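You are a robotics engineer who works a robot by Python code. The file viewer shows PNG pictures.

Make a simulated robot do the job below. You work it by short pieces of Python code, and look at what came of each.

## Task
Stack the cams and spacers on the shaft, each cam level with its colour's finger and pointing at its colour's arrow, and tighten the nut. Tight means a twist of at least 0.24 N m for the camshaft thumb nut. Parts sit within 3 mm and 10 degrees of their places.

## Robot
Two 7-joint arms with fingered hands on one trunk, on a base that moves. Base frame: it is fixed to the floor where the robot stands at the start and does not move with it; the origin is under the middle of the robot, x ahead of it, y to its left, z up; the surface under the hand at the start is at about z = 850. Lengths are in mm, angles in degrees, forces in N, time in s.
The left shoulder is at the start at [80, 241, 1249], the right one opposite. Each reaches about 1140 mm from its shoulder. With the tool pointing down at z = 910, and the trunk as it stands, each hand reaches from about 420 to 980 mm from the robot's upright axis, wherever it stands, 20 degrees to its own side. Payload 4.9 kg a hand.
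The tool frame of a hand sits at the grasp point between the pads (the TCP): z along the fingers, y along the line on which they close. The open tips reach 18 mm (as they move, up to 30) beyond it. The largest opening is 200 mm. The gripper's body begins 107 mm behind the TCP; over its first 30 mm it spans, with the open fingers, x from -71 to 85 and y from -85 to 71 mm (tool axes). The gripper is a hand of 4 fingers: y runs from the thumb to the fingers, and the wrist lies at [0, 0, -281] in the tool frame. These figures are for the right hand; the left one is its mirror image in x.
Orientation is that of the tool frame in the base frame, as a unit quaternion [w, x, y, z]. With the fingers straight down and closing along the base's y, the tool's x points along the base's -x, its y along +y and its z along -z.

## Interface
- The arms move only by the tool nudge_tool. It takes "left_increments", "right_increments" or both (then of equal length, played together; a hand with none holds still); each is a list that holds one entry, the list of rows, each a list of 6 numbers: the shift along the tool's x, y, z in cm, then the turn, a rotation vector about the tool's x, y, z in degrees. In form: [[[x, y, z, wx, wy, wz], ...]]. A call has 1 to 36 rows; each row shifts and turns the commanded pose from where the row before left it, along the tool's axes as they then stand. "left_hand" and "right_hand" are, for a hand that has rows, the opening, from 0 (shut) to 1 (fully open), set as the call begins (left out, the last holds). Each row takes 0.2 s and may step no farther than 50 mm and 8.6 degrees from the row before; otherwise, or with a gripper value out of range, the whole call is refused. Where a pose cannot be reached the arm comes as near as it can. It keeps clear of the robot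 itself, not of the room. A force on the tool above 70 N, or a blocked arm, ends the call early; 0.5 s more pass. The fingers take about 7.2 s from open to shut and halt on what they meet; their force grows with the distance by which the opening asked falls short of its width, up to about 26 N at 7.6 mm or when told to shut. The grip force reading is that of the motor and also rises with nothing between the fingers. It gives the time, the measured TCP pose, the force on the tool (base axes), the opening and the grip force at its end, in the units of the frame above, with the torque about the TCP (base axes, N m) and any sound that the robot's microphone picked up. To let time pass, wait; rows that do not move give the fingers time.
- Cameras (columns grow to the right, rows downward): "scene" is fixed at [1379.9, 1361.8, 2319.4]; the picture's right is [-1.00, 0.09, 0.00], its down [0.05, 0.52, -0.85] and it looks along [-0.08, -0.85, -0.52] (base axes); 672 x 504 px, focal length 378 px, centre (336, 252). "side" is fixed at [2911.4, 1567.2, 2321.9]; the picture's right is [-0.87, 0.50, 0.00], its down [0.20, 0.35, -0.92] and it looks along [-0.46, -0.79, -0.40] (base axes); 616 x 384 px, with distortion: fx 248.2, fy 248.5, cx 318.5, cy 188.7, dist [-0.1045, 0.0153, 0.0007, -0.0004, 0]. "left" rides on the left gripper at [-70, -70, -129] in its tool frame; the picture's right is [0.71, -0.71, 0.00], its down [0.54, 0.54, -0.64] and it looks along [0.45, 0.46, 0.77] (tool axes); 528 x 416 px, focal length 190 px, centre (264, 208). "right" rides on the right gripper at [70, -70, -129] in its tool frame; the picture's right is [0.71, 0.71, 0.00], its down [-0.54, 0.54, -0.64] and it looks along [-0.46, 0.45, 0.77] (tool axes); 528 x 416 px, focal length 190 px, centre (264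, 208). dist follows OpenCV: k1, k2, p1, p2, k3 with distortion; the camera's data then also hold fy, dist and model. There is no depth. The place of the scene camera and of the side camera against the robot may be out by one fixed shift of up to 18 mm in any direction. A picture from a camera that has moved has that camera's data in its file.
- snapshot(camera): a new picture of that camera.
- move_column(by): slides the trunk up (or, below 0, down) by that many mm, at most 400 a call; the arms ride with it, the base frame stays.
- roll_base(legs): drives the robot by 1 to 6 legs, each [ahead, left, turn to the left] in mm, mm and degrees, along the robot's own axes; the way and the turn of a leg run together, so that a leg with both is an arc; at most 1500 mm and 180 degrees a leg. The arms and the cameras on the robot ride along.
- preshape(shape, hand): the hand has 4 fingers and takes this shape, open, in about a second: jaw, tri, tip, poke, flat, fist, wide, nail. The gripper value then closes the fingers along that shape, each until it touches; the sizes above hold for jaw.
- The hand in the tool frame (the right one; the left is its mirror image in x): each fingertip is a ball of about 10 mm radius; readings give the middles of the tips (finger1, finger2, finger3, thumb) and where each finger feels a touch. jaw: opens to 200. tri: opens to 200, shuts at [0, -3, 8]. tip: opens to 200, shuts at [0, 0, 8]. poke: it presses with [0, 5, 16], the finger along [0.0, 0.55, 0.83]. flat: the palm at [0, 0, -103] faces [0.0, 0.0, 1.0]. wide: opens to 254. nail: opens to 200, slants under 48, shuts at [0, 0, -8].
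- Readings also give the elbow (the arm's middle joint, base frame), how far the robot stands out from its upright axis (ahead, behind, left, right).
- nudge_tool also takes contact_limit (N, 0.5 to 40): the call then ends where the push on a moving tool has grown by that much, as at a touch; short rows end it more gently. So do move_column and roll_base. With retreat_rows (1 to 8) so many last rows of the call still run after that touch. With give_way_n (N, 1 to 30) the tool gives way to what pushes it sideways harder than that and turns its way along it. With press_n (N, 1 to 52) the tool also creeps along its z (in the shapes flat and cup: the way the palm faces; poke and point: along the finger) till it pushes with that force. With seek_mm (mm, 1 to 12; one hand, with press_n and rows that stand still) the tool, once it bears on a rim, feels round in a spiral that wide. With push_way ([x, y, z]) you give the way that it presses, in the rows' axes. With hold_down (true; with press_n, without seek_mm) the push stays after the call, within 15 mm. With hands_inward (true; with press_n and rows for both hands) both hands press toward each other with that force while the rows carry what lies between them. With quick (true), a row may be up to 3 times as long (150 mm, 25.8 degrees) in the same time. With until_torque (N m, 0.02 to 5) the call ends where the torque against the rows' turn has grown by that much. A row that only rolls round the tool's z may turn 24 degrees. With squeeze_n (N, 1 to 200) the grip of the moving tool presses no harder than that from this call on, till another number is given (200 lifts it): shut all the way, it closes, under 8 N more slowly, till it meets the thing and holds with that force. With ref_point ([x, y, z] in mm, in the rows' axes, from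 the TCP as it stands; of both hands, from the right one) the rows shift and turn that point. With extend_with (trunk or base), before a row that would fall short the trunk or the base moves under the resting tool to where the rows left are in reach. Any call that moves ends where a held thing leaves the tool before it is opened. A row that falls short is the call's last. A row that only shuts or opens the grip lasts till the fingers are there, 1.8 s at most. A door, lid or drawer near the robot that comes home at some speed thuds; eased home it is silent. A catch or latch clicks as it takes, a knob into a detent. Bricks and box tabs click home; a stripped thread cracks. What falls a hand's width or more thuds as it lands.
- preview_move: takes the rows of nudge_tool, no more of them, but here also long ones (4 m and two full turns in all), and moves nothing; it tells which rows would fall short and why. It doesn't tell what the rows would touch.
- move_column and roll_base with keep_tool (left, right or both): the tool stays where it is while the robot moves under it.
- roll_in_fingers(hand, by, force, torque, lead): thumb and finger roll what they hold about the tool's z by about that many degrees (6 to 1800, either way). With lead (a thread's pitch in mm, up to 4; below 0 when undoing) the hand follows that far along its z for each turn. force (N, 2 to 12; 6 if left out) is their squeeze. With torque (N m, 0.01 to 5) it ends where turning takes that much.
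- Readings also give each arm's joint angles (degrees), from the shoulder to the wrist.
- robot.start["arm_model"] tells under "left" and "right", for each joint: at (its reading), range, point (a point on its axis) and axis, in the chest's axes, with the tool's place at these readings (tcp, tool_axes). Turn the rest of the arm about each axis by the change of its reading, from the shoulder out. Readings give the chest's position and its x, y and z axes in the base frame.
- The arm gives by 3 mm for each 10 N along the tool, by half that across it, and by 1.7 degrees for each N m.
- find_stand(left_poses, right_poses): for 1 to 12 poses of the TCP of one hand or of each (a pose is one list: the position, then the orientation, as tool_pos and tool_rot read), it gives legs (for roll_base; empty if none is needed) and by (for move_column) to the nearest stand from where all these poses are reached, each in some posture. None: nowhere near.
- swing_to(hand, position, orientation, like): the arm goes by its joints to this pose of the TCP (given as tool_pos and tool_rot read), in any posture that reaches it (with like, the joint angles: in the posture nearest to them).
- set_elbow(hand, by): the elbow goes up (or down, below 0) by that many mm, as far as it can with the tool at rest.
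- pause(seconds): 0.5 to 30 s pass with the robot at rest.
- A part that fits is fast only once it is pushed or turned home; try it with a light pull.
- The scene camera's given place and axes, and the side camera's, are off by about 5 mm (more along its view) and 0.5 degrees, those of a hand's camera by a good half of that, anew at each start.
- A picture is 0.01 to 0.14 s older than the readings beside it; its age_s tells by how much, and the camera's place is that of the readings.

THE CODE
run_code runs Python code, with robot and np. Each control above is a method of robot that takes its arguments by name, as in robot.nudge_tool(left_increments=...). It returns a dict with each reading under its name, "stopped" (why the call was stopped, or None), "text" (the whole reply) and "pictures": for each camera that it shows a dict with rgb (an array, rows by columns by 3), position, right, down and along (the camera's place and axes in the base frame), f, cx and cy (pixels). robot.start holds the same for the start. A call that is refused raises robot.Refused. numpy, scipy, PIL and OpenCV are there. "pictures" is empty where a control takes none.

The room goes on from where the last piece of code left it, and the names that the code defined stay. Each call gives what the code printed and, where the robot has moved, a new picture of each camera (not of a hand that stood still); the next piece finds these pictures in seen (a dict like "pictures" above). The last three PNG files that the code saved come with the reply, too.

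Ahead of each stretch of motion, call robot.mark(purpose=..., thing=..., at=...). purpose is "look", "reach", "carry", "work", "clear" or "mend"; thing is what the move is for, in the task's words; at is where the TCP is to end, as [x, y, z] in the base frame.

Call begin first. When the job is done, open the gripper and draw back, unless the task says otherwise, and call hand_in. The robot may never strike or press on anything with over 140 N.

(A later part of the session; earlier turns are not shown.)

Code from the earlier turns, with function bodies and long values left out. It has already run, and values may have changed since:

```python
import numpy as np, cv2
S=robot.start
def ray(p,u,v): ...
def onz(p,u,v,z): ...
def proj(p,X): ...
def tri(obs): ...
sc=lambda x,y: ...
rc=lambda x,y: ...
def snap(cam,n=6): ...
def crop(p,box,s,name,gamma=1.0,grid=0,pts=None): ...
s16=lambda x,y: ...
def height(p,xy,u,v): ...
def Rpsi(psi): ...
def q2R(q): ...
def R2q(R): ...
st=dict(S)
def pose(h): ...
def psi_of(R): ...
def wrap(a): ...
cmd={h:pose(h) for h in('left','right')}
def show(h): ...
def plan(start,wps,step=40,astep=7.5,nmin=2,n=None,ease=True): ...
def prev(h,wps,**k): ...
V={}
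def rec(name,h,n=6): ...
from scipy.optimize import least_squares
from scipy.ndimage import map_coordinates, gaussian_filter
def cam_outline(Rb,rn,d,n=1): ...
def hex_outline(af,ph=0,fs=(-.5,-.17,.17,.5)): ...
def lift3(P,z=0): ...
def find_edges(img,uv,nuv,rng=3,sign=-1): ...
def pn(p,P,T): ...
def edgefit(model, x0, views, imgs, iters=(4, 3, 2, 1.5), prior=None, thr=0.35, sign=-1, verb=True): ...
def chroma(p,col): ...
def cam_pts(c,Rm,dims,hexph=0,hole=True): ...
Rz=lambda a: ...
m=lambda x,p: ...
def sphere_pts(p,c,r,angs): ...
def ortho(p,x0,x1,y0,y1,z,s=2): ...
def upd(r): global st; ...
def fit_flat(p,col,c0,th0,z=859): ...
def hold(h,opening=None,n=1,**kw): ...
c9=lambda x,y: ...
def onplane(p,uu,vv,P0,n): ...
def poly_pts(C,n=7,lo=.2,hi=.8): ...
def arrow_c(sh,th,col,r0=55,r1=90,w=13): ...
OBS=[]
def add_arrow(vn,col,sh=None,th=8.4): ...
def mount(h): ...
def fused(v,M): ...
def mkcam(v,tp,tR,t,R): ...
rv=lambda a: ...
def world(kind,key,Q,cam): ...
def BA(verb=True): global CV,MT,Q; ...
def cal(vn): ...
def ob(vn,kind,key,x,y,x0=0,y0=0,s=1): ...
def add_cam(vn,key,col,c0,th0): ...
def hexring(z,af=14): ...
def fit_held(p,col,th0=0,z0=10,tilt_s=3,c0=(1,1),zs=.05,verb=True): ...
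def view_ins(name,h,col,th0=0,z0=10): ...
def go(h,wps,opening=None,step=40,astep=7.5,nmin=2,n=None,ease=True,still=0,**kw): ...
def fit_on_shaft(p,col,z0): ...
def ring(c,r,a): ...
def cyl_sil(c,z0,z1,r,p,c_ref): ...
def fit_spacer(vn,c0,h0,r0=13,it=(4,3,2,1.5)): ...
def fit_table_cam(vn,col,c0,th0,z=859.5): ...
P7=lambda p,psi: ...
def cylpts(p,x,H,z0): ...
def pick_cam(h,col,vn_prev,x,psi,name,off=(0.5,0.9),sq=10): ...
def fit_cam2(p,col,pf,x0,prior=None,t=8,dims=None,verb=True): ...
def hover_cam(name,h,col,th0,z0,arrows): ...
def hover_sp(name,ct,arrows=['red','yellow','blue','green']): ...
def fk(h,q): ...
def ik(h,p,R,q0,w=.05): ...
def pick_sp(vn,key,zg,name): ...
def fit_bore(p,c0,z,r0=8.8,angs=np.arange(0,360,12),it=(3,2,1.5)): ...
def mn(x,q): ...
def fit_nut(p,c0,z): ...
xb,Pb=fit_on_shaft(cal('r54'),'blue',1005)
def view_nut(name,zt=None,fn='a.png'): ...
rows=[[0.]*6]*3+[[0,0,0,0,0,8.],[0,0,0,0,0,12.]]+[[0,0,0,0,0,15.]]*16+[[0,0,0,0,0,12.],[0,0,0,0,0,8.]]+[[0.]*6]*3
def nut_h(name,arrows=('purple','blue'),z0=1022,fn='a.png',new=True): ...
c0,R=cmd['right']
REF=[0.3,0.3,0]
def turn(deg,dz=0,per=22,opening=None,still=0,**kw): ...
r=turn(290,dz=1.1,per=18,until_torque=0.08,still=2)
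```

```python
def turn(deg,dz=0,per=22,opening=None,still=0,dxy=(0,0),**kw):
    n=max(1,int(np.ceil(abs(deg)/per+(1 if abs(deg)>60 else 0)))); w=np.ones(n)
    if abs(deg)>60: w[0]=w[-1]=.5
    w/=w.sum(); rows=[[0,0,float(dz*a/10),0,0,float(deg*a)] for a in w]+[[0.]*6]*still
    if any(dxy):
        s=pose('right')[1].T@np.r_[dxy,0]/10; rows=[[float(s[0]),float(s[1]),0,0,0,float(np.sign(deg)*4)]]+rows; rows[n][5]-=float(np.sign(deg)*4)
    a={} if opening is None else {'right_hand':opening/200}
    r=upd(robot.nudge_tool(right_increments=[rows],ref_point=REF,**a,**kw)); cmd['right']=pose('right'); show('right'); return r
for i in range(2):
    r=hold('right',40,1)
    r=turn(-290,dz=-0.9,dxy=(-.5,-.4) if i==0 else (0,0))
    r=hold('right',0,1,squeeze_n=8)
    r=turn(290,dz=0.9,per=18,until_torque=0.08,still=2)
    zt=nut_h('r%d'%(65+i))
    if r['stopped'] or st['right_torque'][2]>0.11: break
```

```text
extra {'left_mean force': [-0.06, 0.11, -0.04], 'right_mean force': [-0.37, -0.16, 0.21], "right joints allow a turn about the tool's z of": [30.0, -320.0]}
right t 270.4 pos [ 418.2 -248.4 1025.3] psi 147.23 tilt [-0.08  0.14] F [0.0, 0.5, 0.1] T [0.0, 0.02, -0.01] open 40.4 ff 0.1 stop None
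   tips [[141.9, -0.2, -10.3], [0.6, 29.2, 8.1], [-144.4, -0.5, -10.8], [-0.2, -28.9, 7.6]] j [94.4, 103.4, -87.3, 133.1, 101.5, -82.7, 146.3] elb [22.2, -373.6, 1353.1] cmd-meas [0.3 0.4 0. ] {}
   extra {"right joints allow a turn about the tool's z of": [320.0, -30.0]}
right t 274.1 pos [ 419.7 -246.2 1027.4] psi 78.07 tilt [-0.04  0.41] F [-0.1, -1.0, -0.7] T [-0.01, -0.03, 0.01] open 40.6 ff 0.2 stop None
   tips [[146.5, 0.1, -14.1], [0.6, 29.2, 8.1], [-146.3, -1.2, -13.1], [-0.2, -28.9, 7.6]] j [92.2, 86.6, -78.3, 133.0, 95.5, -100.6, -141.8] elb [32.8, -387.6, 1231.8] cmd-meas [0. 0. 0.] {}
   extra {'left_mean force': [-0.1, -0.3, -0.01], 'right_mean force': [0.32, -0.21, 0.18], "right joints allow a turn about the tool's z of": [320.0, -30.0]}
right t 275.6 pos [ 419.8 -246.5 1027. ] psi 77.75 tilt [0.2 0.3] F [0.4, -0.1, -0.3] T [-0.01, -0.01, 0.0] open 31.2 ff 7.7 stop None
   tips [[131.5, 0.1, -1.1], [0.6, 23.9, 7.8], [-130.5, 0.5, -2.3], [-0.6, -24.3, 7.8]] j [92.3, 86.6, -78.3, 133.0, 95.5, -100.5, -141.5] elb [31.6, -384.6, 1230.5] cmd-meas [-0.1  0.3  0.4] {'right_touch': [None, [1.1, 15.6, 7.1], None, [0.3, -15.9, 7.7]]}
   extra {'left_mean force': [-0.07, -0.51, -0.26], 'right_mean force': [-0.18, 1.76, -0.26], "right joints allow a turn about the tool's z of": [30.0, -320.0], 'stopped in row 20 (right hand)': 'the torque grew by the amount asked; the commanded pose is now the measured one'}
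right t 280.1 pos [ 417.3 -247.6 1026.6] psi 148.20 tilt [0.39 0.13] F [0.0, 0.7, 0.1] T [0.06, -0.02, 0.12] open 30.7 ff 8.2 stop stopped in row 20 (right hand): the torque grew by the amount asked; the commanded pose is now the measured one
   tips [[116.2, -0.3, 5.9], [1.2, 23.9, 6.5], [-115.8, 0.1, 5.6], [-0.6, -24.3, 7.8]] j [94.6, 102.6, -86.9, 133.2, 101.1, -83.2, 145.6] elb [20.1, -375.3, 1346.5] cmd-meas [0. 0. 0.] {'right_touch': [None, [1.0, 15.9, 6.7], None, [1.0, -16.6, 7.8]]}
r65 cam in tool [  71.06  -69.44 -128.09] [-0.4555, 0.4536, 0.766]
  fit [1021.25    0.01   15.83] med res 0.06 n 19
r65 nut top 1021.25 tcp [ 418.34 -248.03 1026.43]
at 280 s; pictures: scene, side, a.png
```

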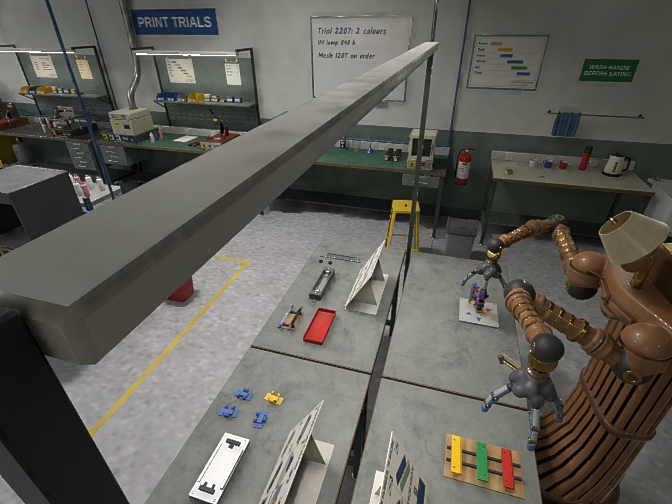

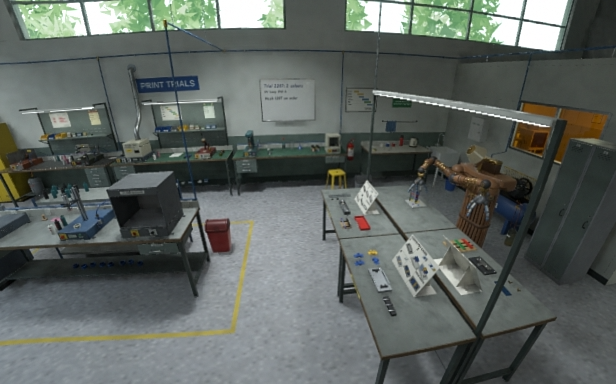

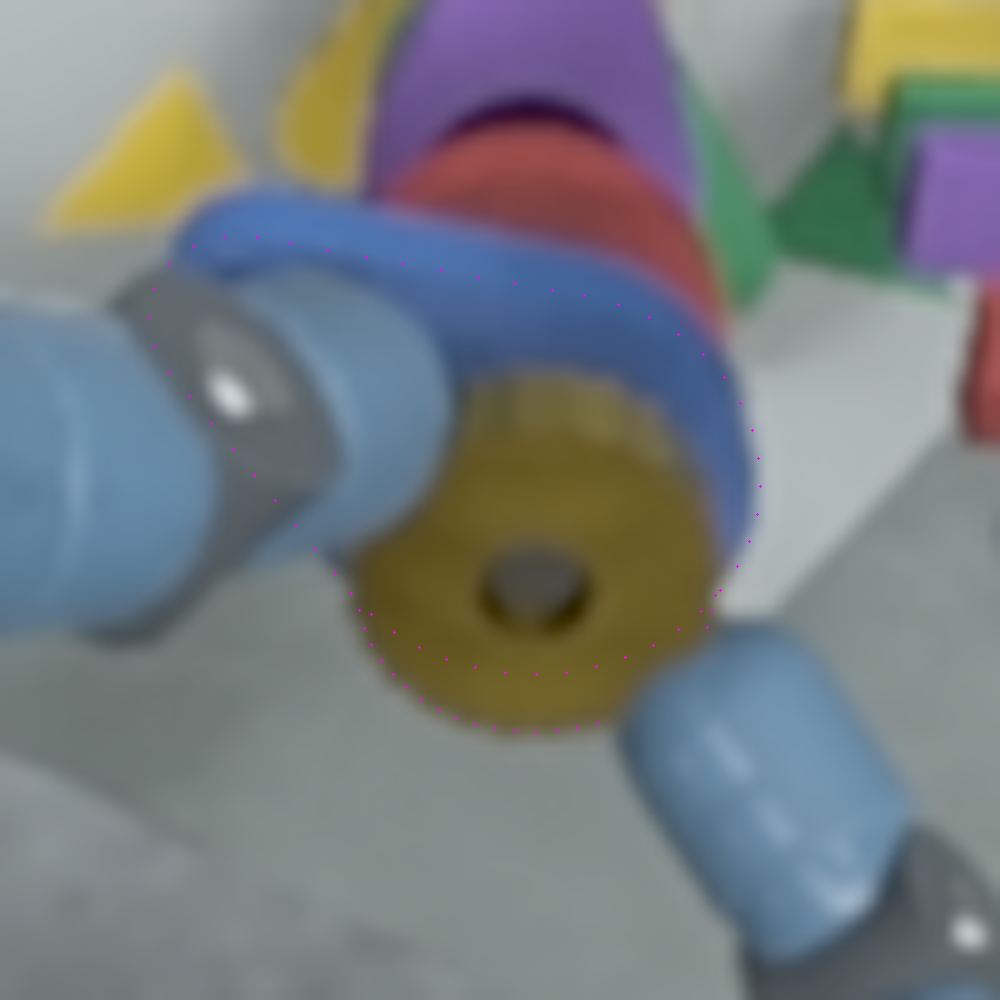

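```python
def tq(n=5):
    T=[];F=[]
    for i in range(n):
        r=robot.pause(seconds=0.5); T.append(r['right_torque']); F.append(r['right_force'])
    st.update({k:v for k,v in r.items() if k!='pictures'})
    print('mean torque',np.round(np.mean(T,0),3).tolist(),[t[2] for t in T],'F',np.mean(F,0)); return np.mean(T,0)[2]
p=cal('r65'); print('hole',height(p,Q['fix'],214+53.6,135+59.0))
e=p['position'][:2]-Q['fix'][:2]; e/=np.linalg.norm(e)
print('bottom edge',height(p,Q['fix'][:2]+e*16.3,214+53.8,135+36.8),'top edge',height(p,Q['fix'][:2]+e*16.3,214+53.8,135+43.0))
r=hold('right',0,2,squeeze_n=22)
r=turn(21,per=2,until_torque=0.22)
tq(3)
nut_h('r66')
```

```text
hole [ 419.24 -248.48 1021.53]
bottom edge [ 435.14 -244.85 1011.28] top edge [ 435.11 -244.72 1021.74]
   extra {'left_mean force': [-0.09, -0.13, -0.1], 'right_mean force': [-0.02, 0.96, 0.06], "right joints allow a turn about the tool's z of": [30.0, -320.0]}
right t 280.9 pos [ 417.6 -247.5 1026.3] psi 148.20 tilt [0.39 0.13] F [1.3, 2.0, -0.4] T [0.02, -0.02, 0.16] open 30.7 ff 22.0 stop None
   tips [[117.5, 0.5, 5.1], [0.4, 24.0, 6.6], [-115.8, 0.1, 5.6], [-0.4, -23.2, 7.2]] j [94.6, 102.6, -86.9, 133.2, 101.0, -83.2, 145.6] elb [20.1, -375.3, 1346.5] cmd-meas [-0.3 -0.1  0.3] {'right_touch': [None, [0.6, 16.9, 7.1], None, [1.1, -16.3, 7.2]]}
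   extra {"right joints allow a turn about the tool's z of": [10.0, -340.0]}
right t 283.4 pos [ 419.  -248.1 1025.9] psi 127.02 tilt [ 0.46 -0.1 ] F [0.9, 1.8, 0.7] T [0.02, 0.0, 0.2] open 30.4 ff 22.2 stop None
   tips [[116.2, -0.6, 5.4], [0.4, 24.0, 6.6], [-115.5, 0.2, 6.0], [-0.4, -23.2, 7.2]] j [94.6, 103.9, -87.6, 133.3, 101.4, -81.8, 166.6] elb [21.4, -370.2, 1355.8] cmd-meas [0. 0. 0.] {'right_touch': [None, [-0.1, 16.5, 6.7], None, [0.7, -16.6, 7.3]]}
mean torque [0.01, 0.01, 0.183] [0.17, 0.17, 0.21] F [ 0.73  0.37 -0.27]
r66 cam in tool [  69.29  -69.62 -127.3 ] [-0.4548, 0.4547, 0.7656]
  fit [1020.43    0.31   16.1 ] med res 0.08 n 19
r66 nut top 1020.43 tcp [ 419.16 -248.04 1025.71]
at 285 s; pictures: scene, right, side, a.png
```

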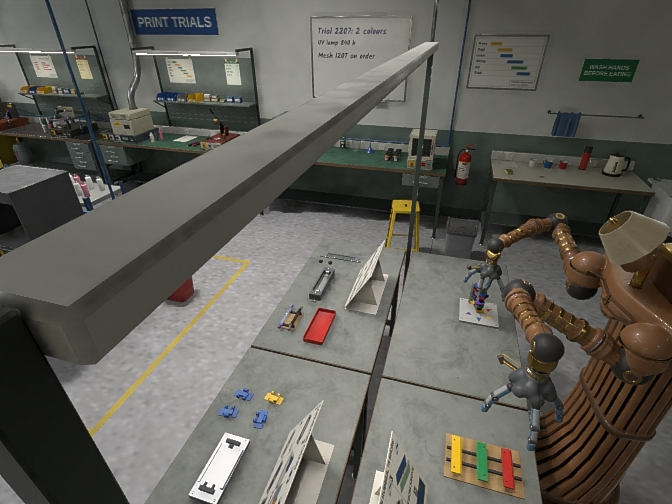

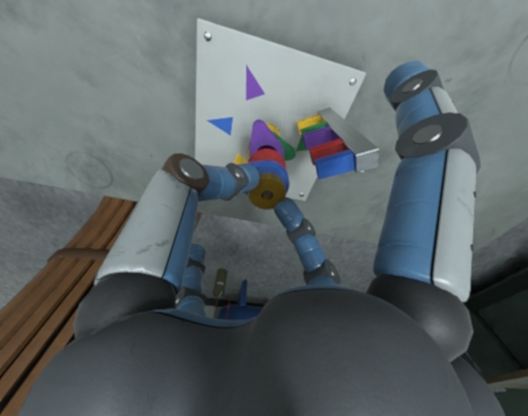

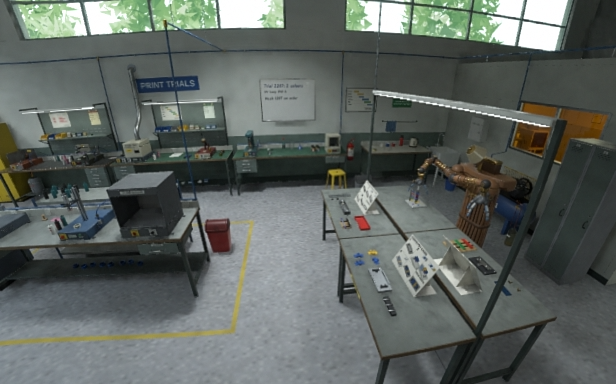

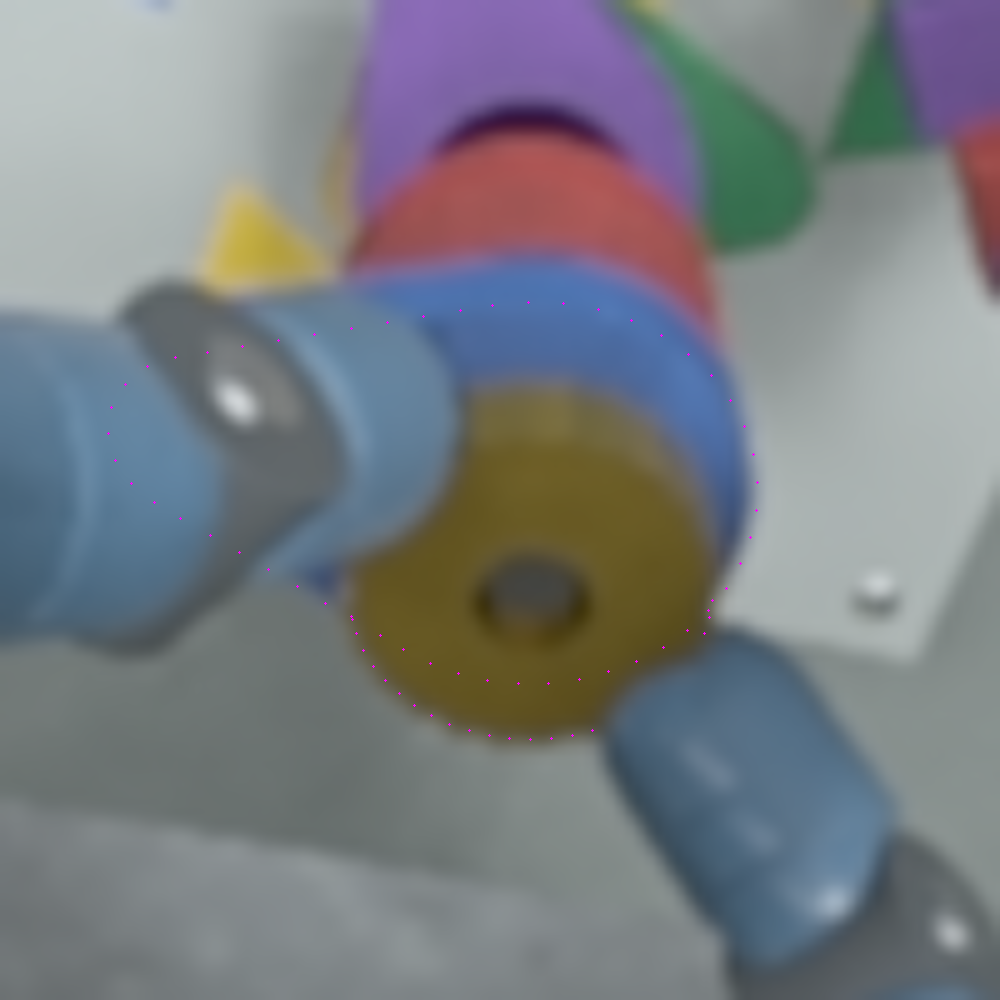

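```python
r=hold('right',40,1)
r=turn(-110,dz=0)
r=hold('right',0,1,squeeze_n=22)
t0=st['right_torque'][2]
r=turn(100,dz=0.2,per=4,until_torque=0.31)
tq(4)
nut_h('r67')
```

```text
extra {'left_mean force': [0.02, -0.1, -0.15], 'right_mean force': [0.26, 0.2, -0.2], "right joints allow a turn about the tool's z of": [10.0, -340.0]}
right t 286.2 pos [ 418.8 -248.3 1026. ] psi 126.77 tilt [ 0.31 -0.15] F [0.2, -0.1, -0.2] T [0.03, -0.02, -0.04] open 39.2 ff 0.0 stop None
   tips [[135.8, 0.1, -4.9], [-0.4, 29.3, 8.2], [-134.6, -0.3, -3.6], [-0.3, -28.1, 8.0]] j [94.6, 103.9, -87.6, 133.3, 101.4, -81.8, 166.8] elb [21.4, -370.2, 1355.8] cmd-meas [ 0.2  0.2 -0.1] {}
   extra {"right joints allow a turn about the tool's z of": [120.0, -230.0]}
right t 287.9 pos [ 416.9 -249.7 1026.3] psi -123.03 tilt [ 0.37 -0.19] F [-0.2, 0.1, 1.1] T [-0.01, 0.01, 0.01] open 41.4 ff 0.0 stop None
   tips [[145.4, 0.2, -13.1], [-0.4, 29.3, 8.2], [-144.4, 0.3, -10.9], [-0.7, -30.6, 7.6]] j [94.2, 96.1, -83.5, 133.4, 98.4, -90.1, 57.8] elb [19.3, -380.8, 1300.7] cmd-meas [0. 0. 0.] {}
   extra {'left_mean force': [0.02, 0.19, 0.24], 'right_mean force': [0.28, -1.28, 0.04], "right joints allow a turn about the tool's z of": [120.0, -230.0]}
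right t 289.4 pos [ 416.1 -249.3 1026.6] psi -123.18 tilt [ 0.36 -0.19] F [0.1, -2.7, 0.6] T [-0.02, -0.01, 0.0] open 31.8 ff 21.5 stop None
   tips [[130.4, 0.0, -0.8], [0.5, 23.4, 7.2], [-130.7, -1.1, -0.8], [-0.4, -22.4, 6.8]] j [94.2, 96.1, -83.6, 133.4, 98.3, -90.1, 58.1] elb [19.3, -380.8, 1300.7] cmd-meas [ 0.8 -0.4 -0.3] {'right_touch': [None, [1.3, 18.5, 7.0], None, [1.4, -15.3, 7.1]]}
   extra {"right joints allow a turn about the tool's z of": [20.0, -320.0], 'stopped in row 25 (right hand)': 'the torque grew by the amount asked; the commanded pose is now the measured one'}
right t 296.6 pos [ 418.5 -247.8 1024.6] psi 143.28 tilt [0.33 0.25] F [1.6, 0.6, 0.2] T [0.0, -0.01, 0.3] open 31.4 ff 21.9 stop stopped in row 25 (right hand): the torque grew by the amount asked; the commanded pose is now the measured one
   tips [[115.6, 0.2, 6.1], [0.6, 23.1, 6.9], [-116.0, 0.2, 5.5], [-0.4, -22.4, 6.8]] j [94.6, 102.3, -86.8, 133.2, 101.0, -83.4, 150.4] elb [18.5, -372.0, 1345.3] cmd-meas [0. 0. 0.] {'right_touch': [None, [-0.3, 17.4, 7.1], None, [0.5, -16.8, 6.9]]}
mean torque [0.002, -0.005, 0.29] [0.29, 0.31, 0.26, 0.3] F [0.98 0.3  0.  ]
r67 cam in tool [  70.5   -68.79 -129.89] [-0.4535, 0.4541, 0.7668]
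  fit [1020.31    0.06   15.93] med res 0.09 n 19
r67 nut top 1020.31 tcp [ 418.46 -247.92 1025.46]
at 299 s; pictures: scene, right, side, a.png
```

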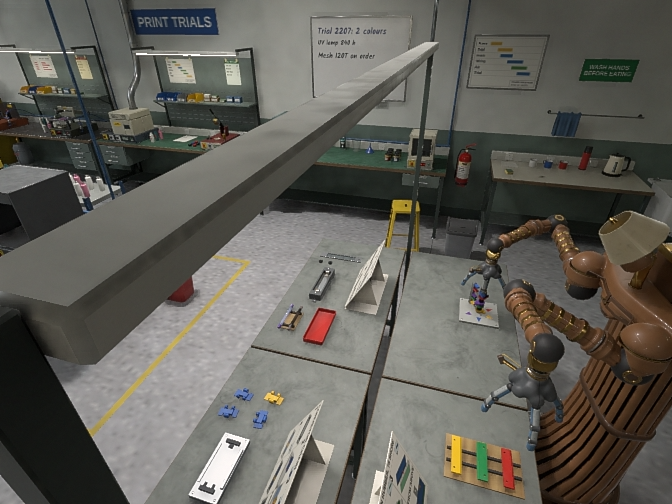

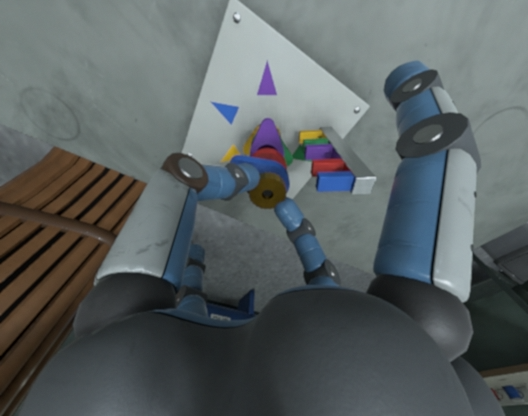

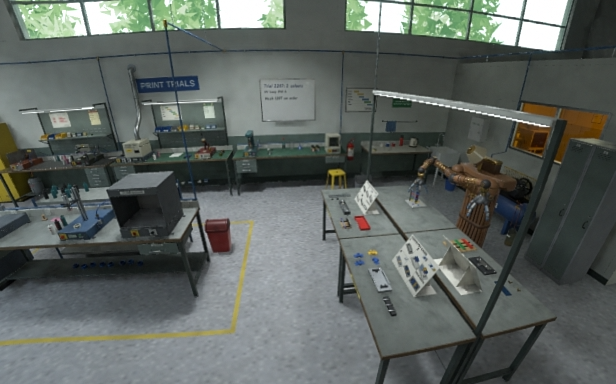

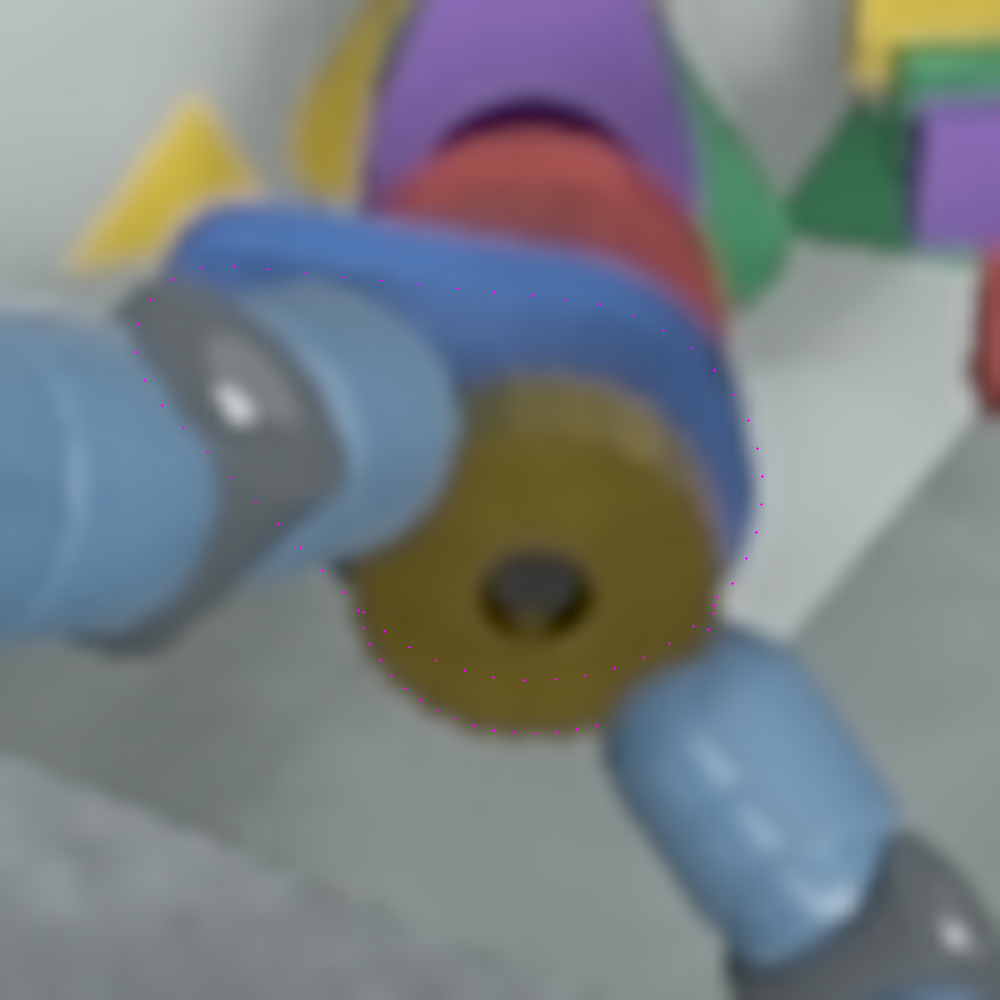

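```python
r=turn(19,per=3,until_torque=0.1)
t=tq(5)
print(r['text'][-300:])
```

```text
extra {"right joints allow a turn about the tool's z of": [10.0, -340.0]}
right t 301.0 pos [ 417.4 -246.  1025.5] psi 123.79 tilt [-0.1   0.05] F [1.3, 3.5, 1.0] T [0.01, -0.02, 0.25] open 30.4 ff 21.4 stop None
   tips [[115.6, 0.2, 6.1], [-7.6, 21.1, 5.4], [-116.0, 0.2, 5.5], [0.2, -21.8, 7.2]] j [94.4, 103.9, -87.7, 133.3, 101.7, -82.0, 169.8] elb [21.8, -372.1, 1359.7] cmd-meas [0. 0. 0.] {'right_touch': [None, [-5.7, 15.0, 5.9], None, [1.9, -16.2, 6.0]]}
mean torque [0.038, 0.032, 0.058] [0.15, 0.12, 0.05, 0.01, -0.04] F [-1.46  6.72  0.06]
turn about the tool's z of: [10.0, -340.0]
trunk travel left (down, up): [-265.0, 575.0]
robot x, y, heading: [107.5, 305.3, -14.7]
stands out: [638.0, 300.0, 621.0, 766.0]
chest position: [111.2, 303.2, 1246.8]
chest axes: [[0.9675, -0.2527, -0.0034], [0.2527, 0.9675, 0.001], [0.003, -0.0018, 1.0]]
at 304 s; pictures: scene, right, side
```

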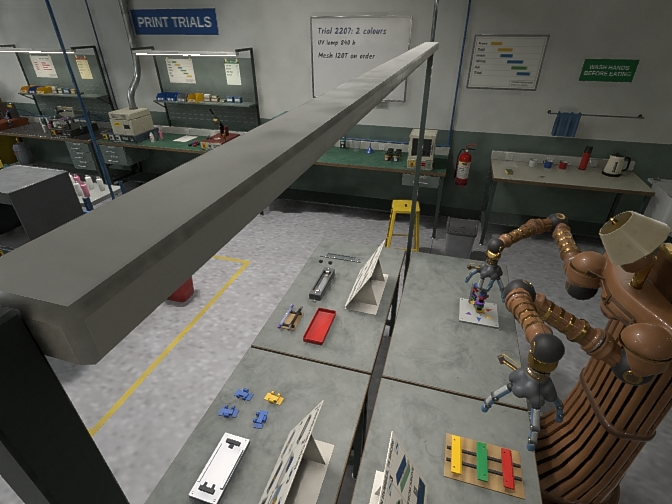

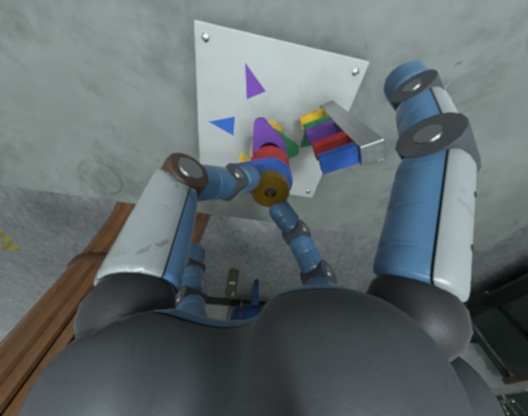

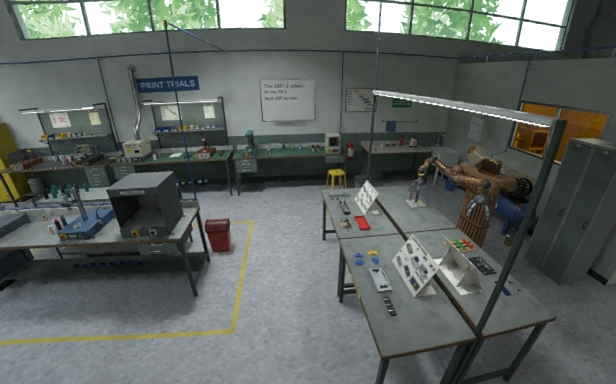

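```python
print([k for k in st if k not in S]); show('right')
nut_h('r68',fn='b.png')
robot.mark(purpose='mend',thing='thumb nut',at=[418,-248,1025])
r=hold('right',41,1)
nut_h('r69')
```

```text
["right joints allow a turn about the tool's z of", 'stopped in row 2 (right hand)', 'stopped in row 14 (right hand)', 'left_mean force', 'right_mean force', 'stopped in row 3 (right hand)', 'stopped in row 10 (right hand)', 'stopped in row 9 (right hand)', 'stopped in row 16 (right hand)', 'stopped in row 8 (right hand)', 'fingers rolled', 'strokes', 'stopped in row 20 (right hand)', 'stopped in row 25 (right hand)', 'right_touch']
right t 303.5 pos [ 416.4 -244.7 1024.2] psi 123.54 tilt [0.27 0.5 ] F [-3.2, 8.3, 0.0] T [0.04, 0.03, -0.04] open 30.6 ff 22.3 stop None
   tips [[115.6, 0.2, 6.1], [-3.5, 22.0, 6.8], [-116.0, 0.2, 5.5], [0.1, -22.1, 5.8]] j [94.7, 103.7, -87.6, 133.3, 101.9, -81.9, 169.9] elb [19.0, -370.4, 1352.2] cmd-meas [ 1.  -1.3  1.3] {'right_touch': [None, [-2.0, 15.2, 6.9], None, [2.0, -16.4, 6.5]]}
r68 cam in tool [  70.24  -69.11 -129.53] [-0.4544, 0.4557, 0.7654]
  fit [1020.      0.22   15.94] med res 0.07 n 17
r68 nut top 1020.00 tcp [ 416.86 -244.93 1024.95]
   extra {'left_mean force': [-0.01, -0.12, -0.16], 'right_mean force': [-0.89, 2.21, 0.58], "right joints allow a turn about the tool's z of": [0.0, -340.0]}
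right t 305.3 pos [ 416.3 -244.9 1024.1] psi 123.44 tilt [0.07 0.61] F [0.3, 0.0, 0.1] T [0.01, 0.03, 0.0] open 40.5 ff 0.0 stop None
   tips [[130.5, 0.3, -2.8], [-1.2, 28.1, 6.4], [-130.4, 0.3, -1.5], [-0.3, -28.2, 7.0]] j [94.7, 103.7, -87.5, 133.4, 101.9, -81.9, 170.0] elb [19.0, -370.4, 1352.2] cmd-meas [ 1.1 -1.1  1.4] {}
r69 cam in tool [  69.88  -68.97 -129.91] [-0.4522, 0.4549, 0.7672]
  fit [1020.18    0.25   15.98] med res 0.10 n 19
r69 nut top 1020.18 tcp [ 416.91 -245.13 1024.86]
at 305 s; pictures: scene, right, side, b.png, a.png
```

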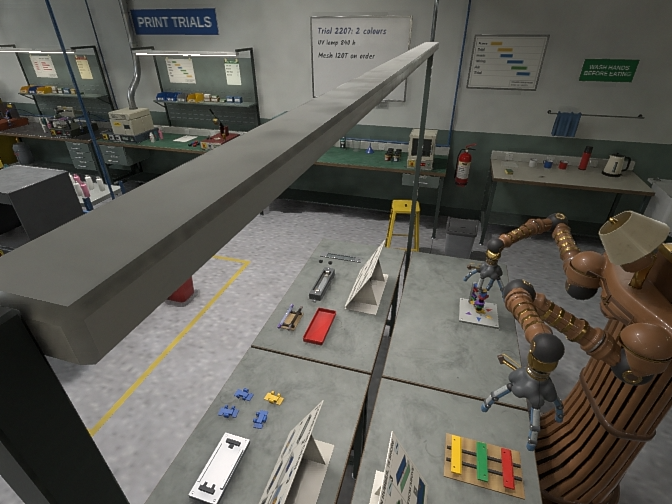

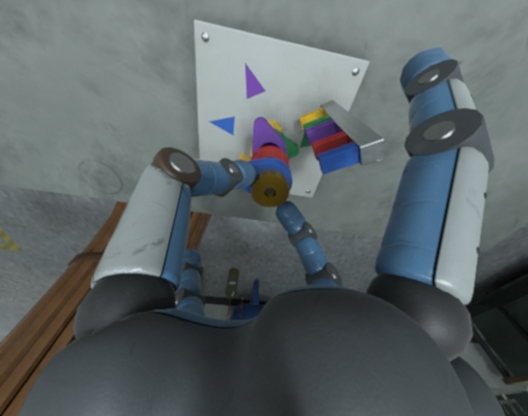

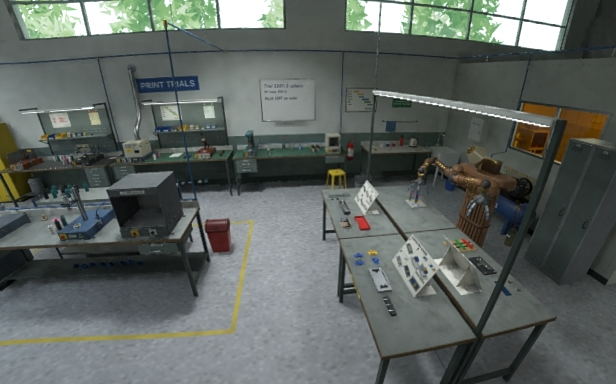

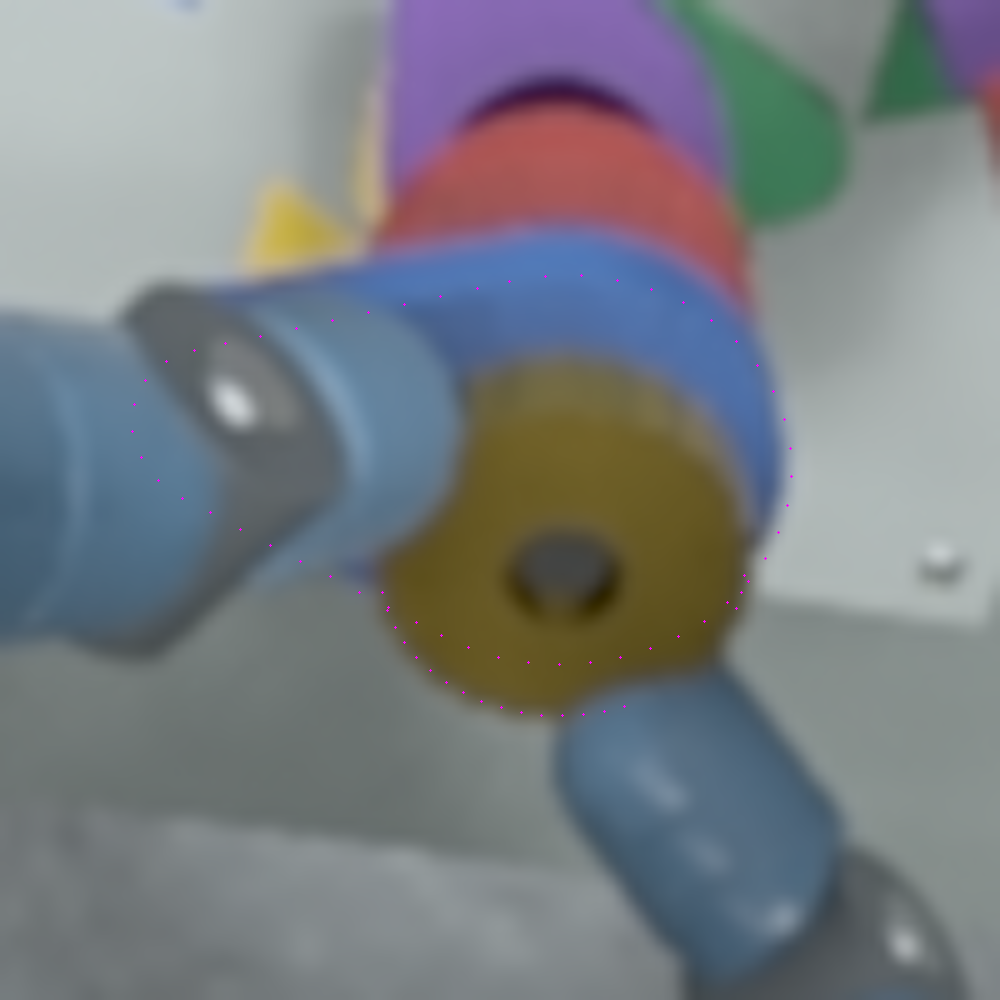

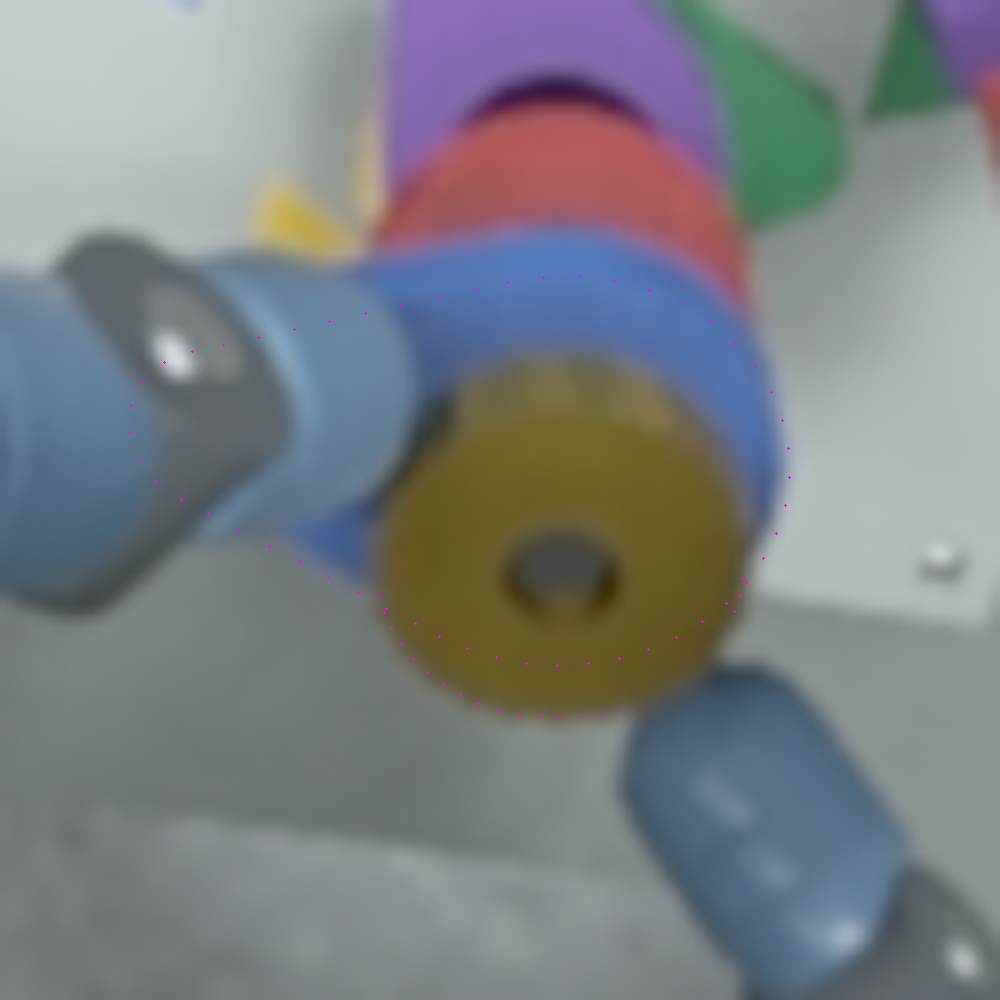

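```python
cmd['right']=pose('right')
r=go('right',[((418.3,-248.3,1025.5),Rpsi(160))],n=6,ease=False)
r=hold('right',0,1,squeeze_n=22)
robot.mark(purpose='work',thing='thumb nut',at=[418,-248,1025])
ps0=psi_of(pose('right')[1])
r=turn(18,per=1,until_torque=0.27)
print('turned',wrap(ps0-psi_of(pose('right')[1])))
t=tq(3); show('right')
```

```text
extra {"right joints allow a turn about the tool's z of": [40.0, -300.0]}
right t 307.0 pos [ 419.9 -252.  1026.4] psi 160.08 tilt [-0.04 -0.23] F [1.1, 0.4, 0.2] T [0.01, 0.05, 0.03] open 41.3 ff 0.0 stop None
   tips [[145.9, -0.1, -12.4], [0.0, 29.4, 8.2], [-145.2, -0.6, -12.7], [-0.3, -29.5, 8.4]] j [93.9, 100.8, -86.0, 132.5, 100.2, -85.7, 133.8] elb [24.2, -375.2, 1332.5] cmd-meas [-1.6  3.7 -0.9] {}
   extra {'left_mean force': [0.17, -0.17, 0.31], 'right_mean force': [0.38, -0.32, 0.25], "right joints allow a turn about the tool's z of": [40.0, -300.0]}
right t 308.5 pos [ 419.8 -252.3 1025.9] psi 159.96 tilt [-0.04 -0.23] F [1.4, 0.2, 0.1] T [-0.01, 0.01, 0.0] open 30.1 ff 13.8 stop None
   tips [[133.7, 0.1, -4.0], [0.4, 20.4, 7.3], [-132.7, 0.9, -3.2], [0.3, -27.0, 6.9]] j [93.9, 100.8, -86.1, 132.5, 100.1, -85.6, 133.9] elb [24.2, -375.2, 1332.5] cmd-meas [-1.5  4.  -0.4] {'right_touch': [None, [-0.8, 12.4, 7.9], None, [-0.9, -20.6, 7.2]]}
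   extra {"right joints allow a turn about the tool's z of": [20.0, -320.0]}
right t 313.8 pos [ 422.8 -253.9 1025.7] psi 142.55 tilt [ 0.36 -0.73] F [3.8, -6.2, 0.0] T [-0.05, -0.04, 0.27] open 30.0 ff 22.4 stop None
   tips [[114.9, 0.5, 5.8], [1.9, 20.3, 7.9], [-115.5, -0.1, 5.9], [0.1, -24.3, 7.3]] j [94.2, 102.4, -86.6, 132.9, 100.3, -83.9, 151.4] elb [22.9, -373.1, 1344.2] cmd-meas [0. 0. 0.] {'right_touch': [None, [0.4, 13.9, 6.7], None, [-2.0, -17.8, 7.6]]}
turned 17.416063294290808
mean torque [-0.047, -0.057, 0.27] [0.28, 0.25, 0.28] F [ 5.03 -7.3  -0.23]
right t 315.3 pos [ 423.2 -254.1 1025.7] psi 142.66 tilt [ 0.47 -0.76] F [5.3, -7.9, -0.9] T [-0.06, -0.04, 0.28] open 30.1 ff 21.9 stop None
   tips [[114.9, 0.5, 5.8], [2.4, 20.9, 7.3], [-115.5, -0.1, 5.9], [0.1, -24.7, 6.3]] j [94.2, 102.4, -86.6, 132.9, 100.3, -83.9, 151.3] elb [22.9, -373.1, 1344.2] cmd-meas [-0.4  0.2  0. ] {'right_touch': [None, [-1.2, 13.6, 6.8], None, [-1.0, -17.3, 5.6]]}
at 315 s; pictures: scene, right, side
```

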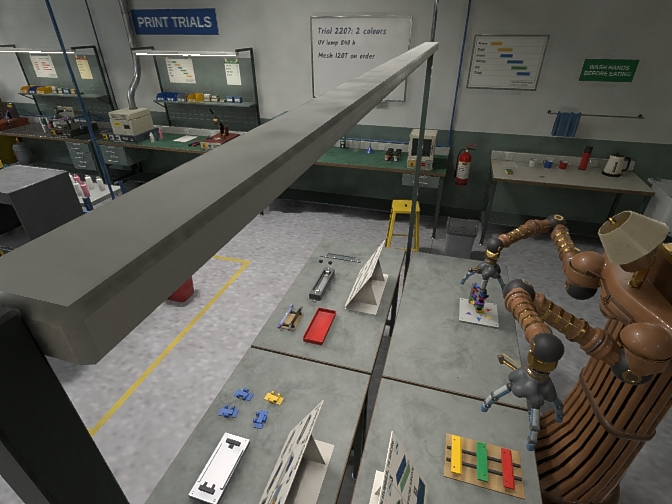

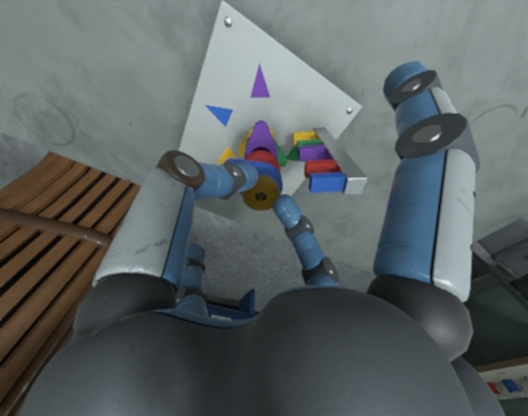

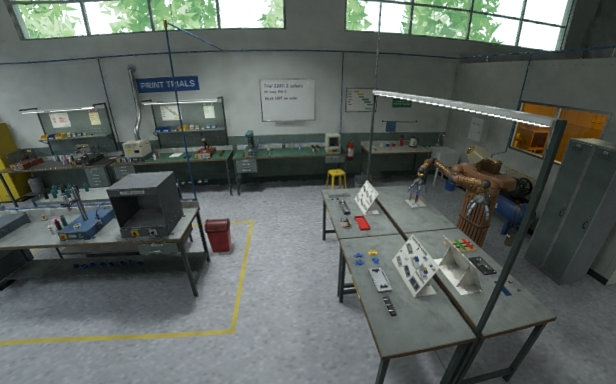

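```python
robot.mark(purpose='clear',thing='thumb nut',at=[520,-230,1130])
r=hold('right',56,1)
nut_h('r70',fn='b.png')
cmd['right']=pose('right'); c0=cmd['right'][0]; R=Rpsi(psi_of(cmd['right'][1]))
r=go('right',[(c0+[0,0,35],R),((520,-230,1130),R)],opening=120,step=25)
rec('r71','right',12); p=cal('r71')
crop(p,(174,90,374,270),5,'a.png',0.7)
crop(snap('scene',10),(450,272,510,332),14,'c.png',0.7)
```

```text
extra {'left_mean force': [0.03, 0.0, -0.13], 'right_mean force': [2.42, -2.73, -0.47], "right joints allow a turn about the tool's z of": [20.0, -320.0]}
right t 318.0 pos [ 423.  -253.2 1026.1] psi 143.27 tilt [ 0.51 -0.65] F [0.0, 1.0, 0.1] T [0.0, 0.02, 0.0] open 56.3 ff 0.0 stop None
   tips [[144.8, 0.1, -12.1], [-0.1, 37.4, 8.3], [-146.6, 0.2, -13.7], [-0.2, -38.5, 8.9]] j [94.1, 102.2, -86.8, 132.5, 100.1, -83.9, 150.5] elb [24.2, -375.2, 1341.7] cmd-meas [-0.2 -0.7 -0.4] {}
r70 cam in tool [  70.36  -68.64 -128.2 ] [-0.4561, 0.4545, 0.7652]
  fit [1020.22    0.19   15.98] med res 0.07 n 19
r70 nut top 1020.22 tcp [ 423.08 -254.21 1026.09]
   extra {"right joints allow a turn about the tool's z of": [20.0, -330.0]}
right t 320.2 pos [ 519.8 -228.9 1130.1] psi 142.19 tilt [-0.72  0.37] F [-0.2, 0.4, 0.6] T [-0.01, -0.01, -0.02] open 118.8 ff 0.0 stop None
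   tips [[145.0, -0.2, -13.4], [-0.5, 68.8, 7.6], [-144.1, -0.2, -11.4], [0.5, -68.6, 8.4]] j [80.5, 109.2, -79.4, 118.7, 112.3, -90.0, 153.2] elb [127.4, -371.0, 1402.2] cmd-meas [ 0.2 -1.1 -0.1] {}
r71 cam in tool [  70.07  -69.21 -128.77] [-0.4545, 0.4531, 0.7669]
at 320 s; pictures: scene, right, side, b.png, a.png, c.png
```

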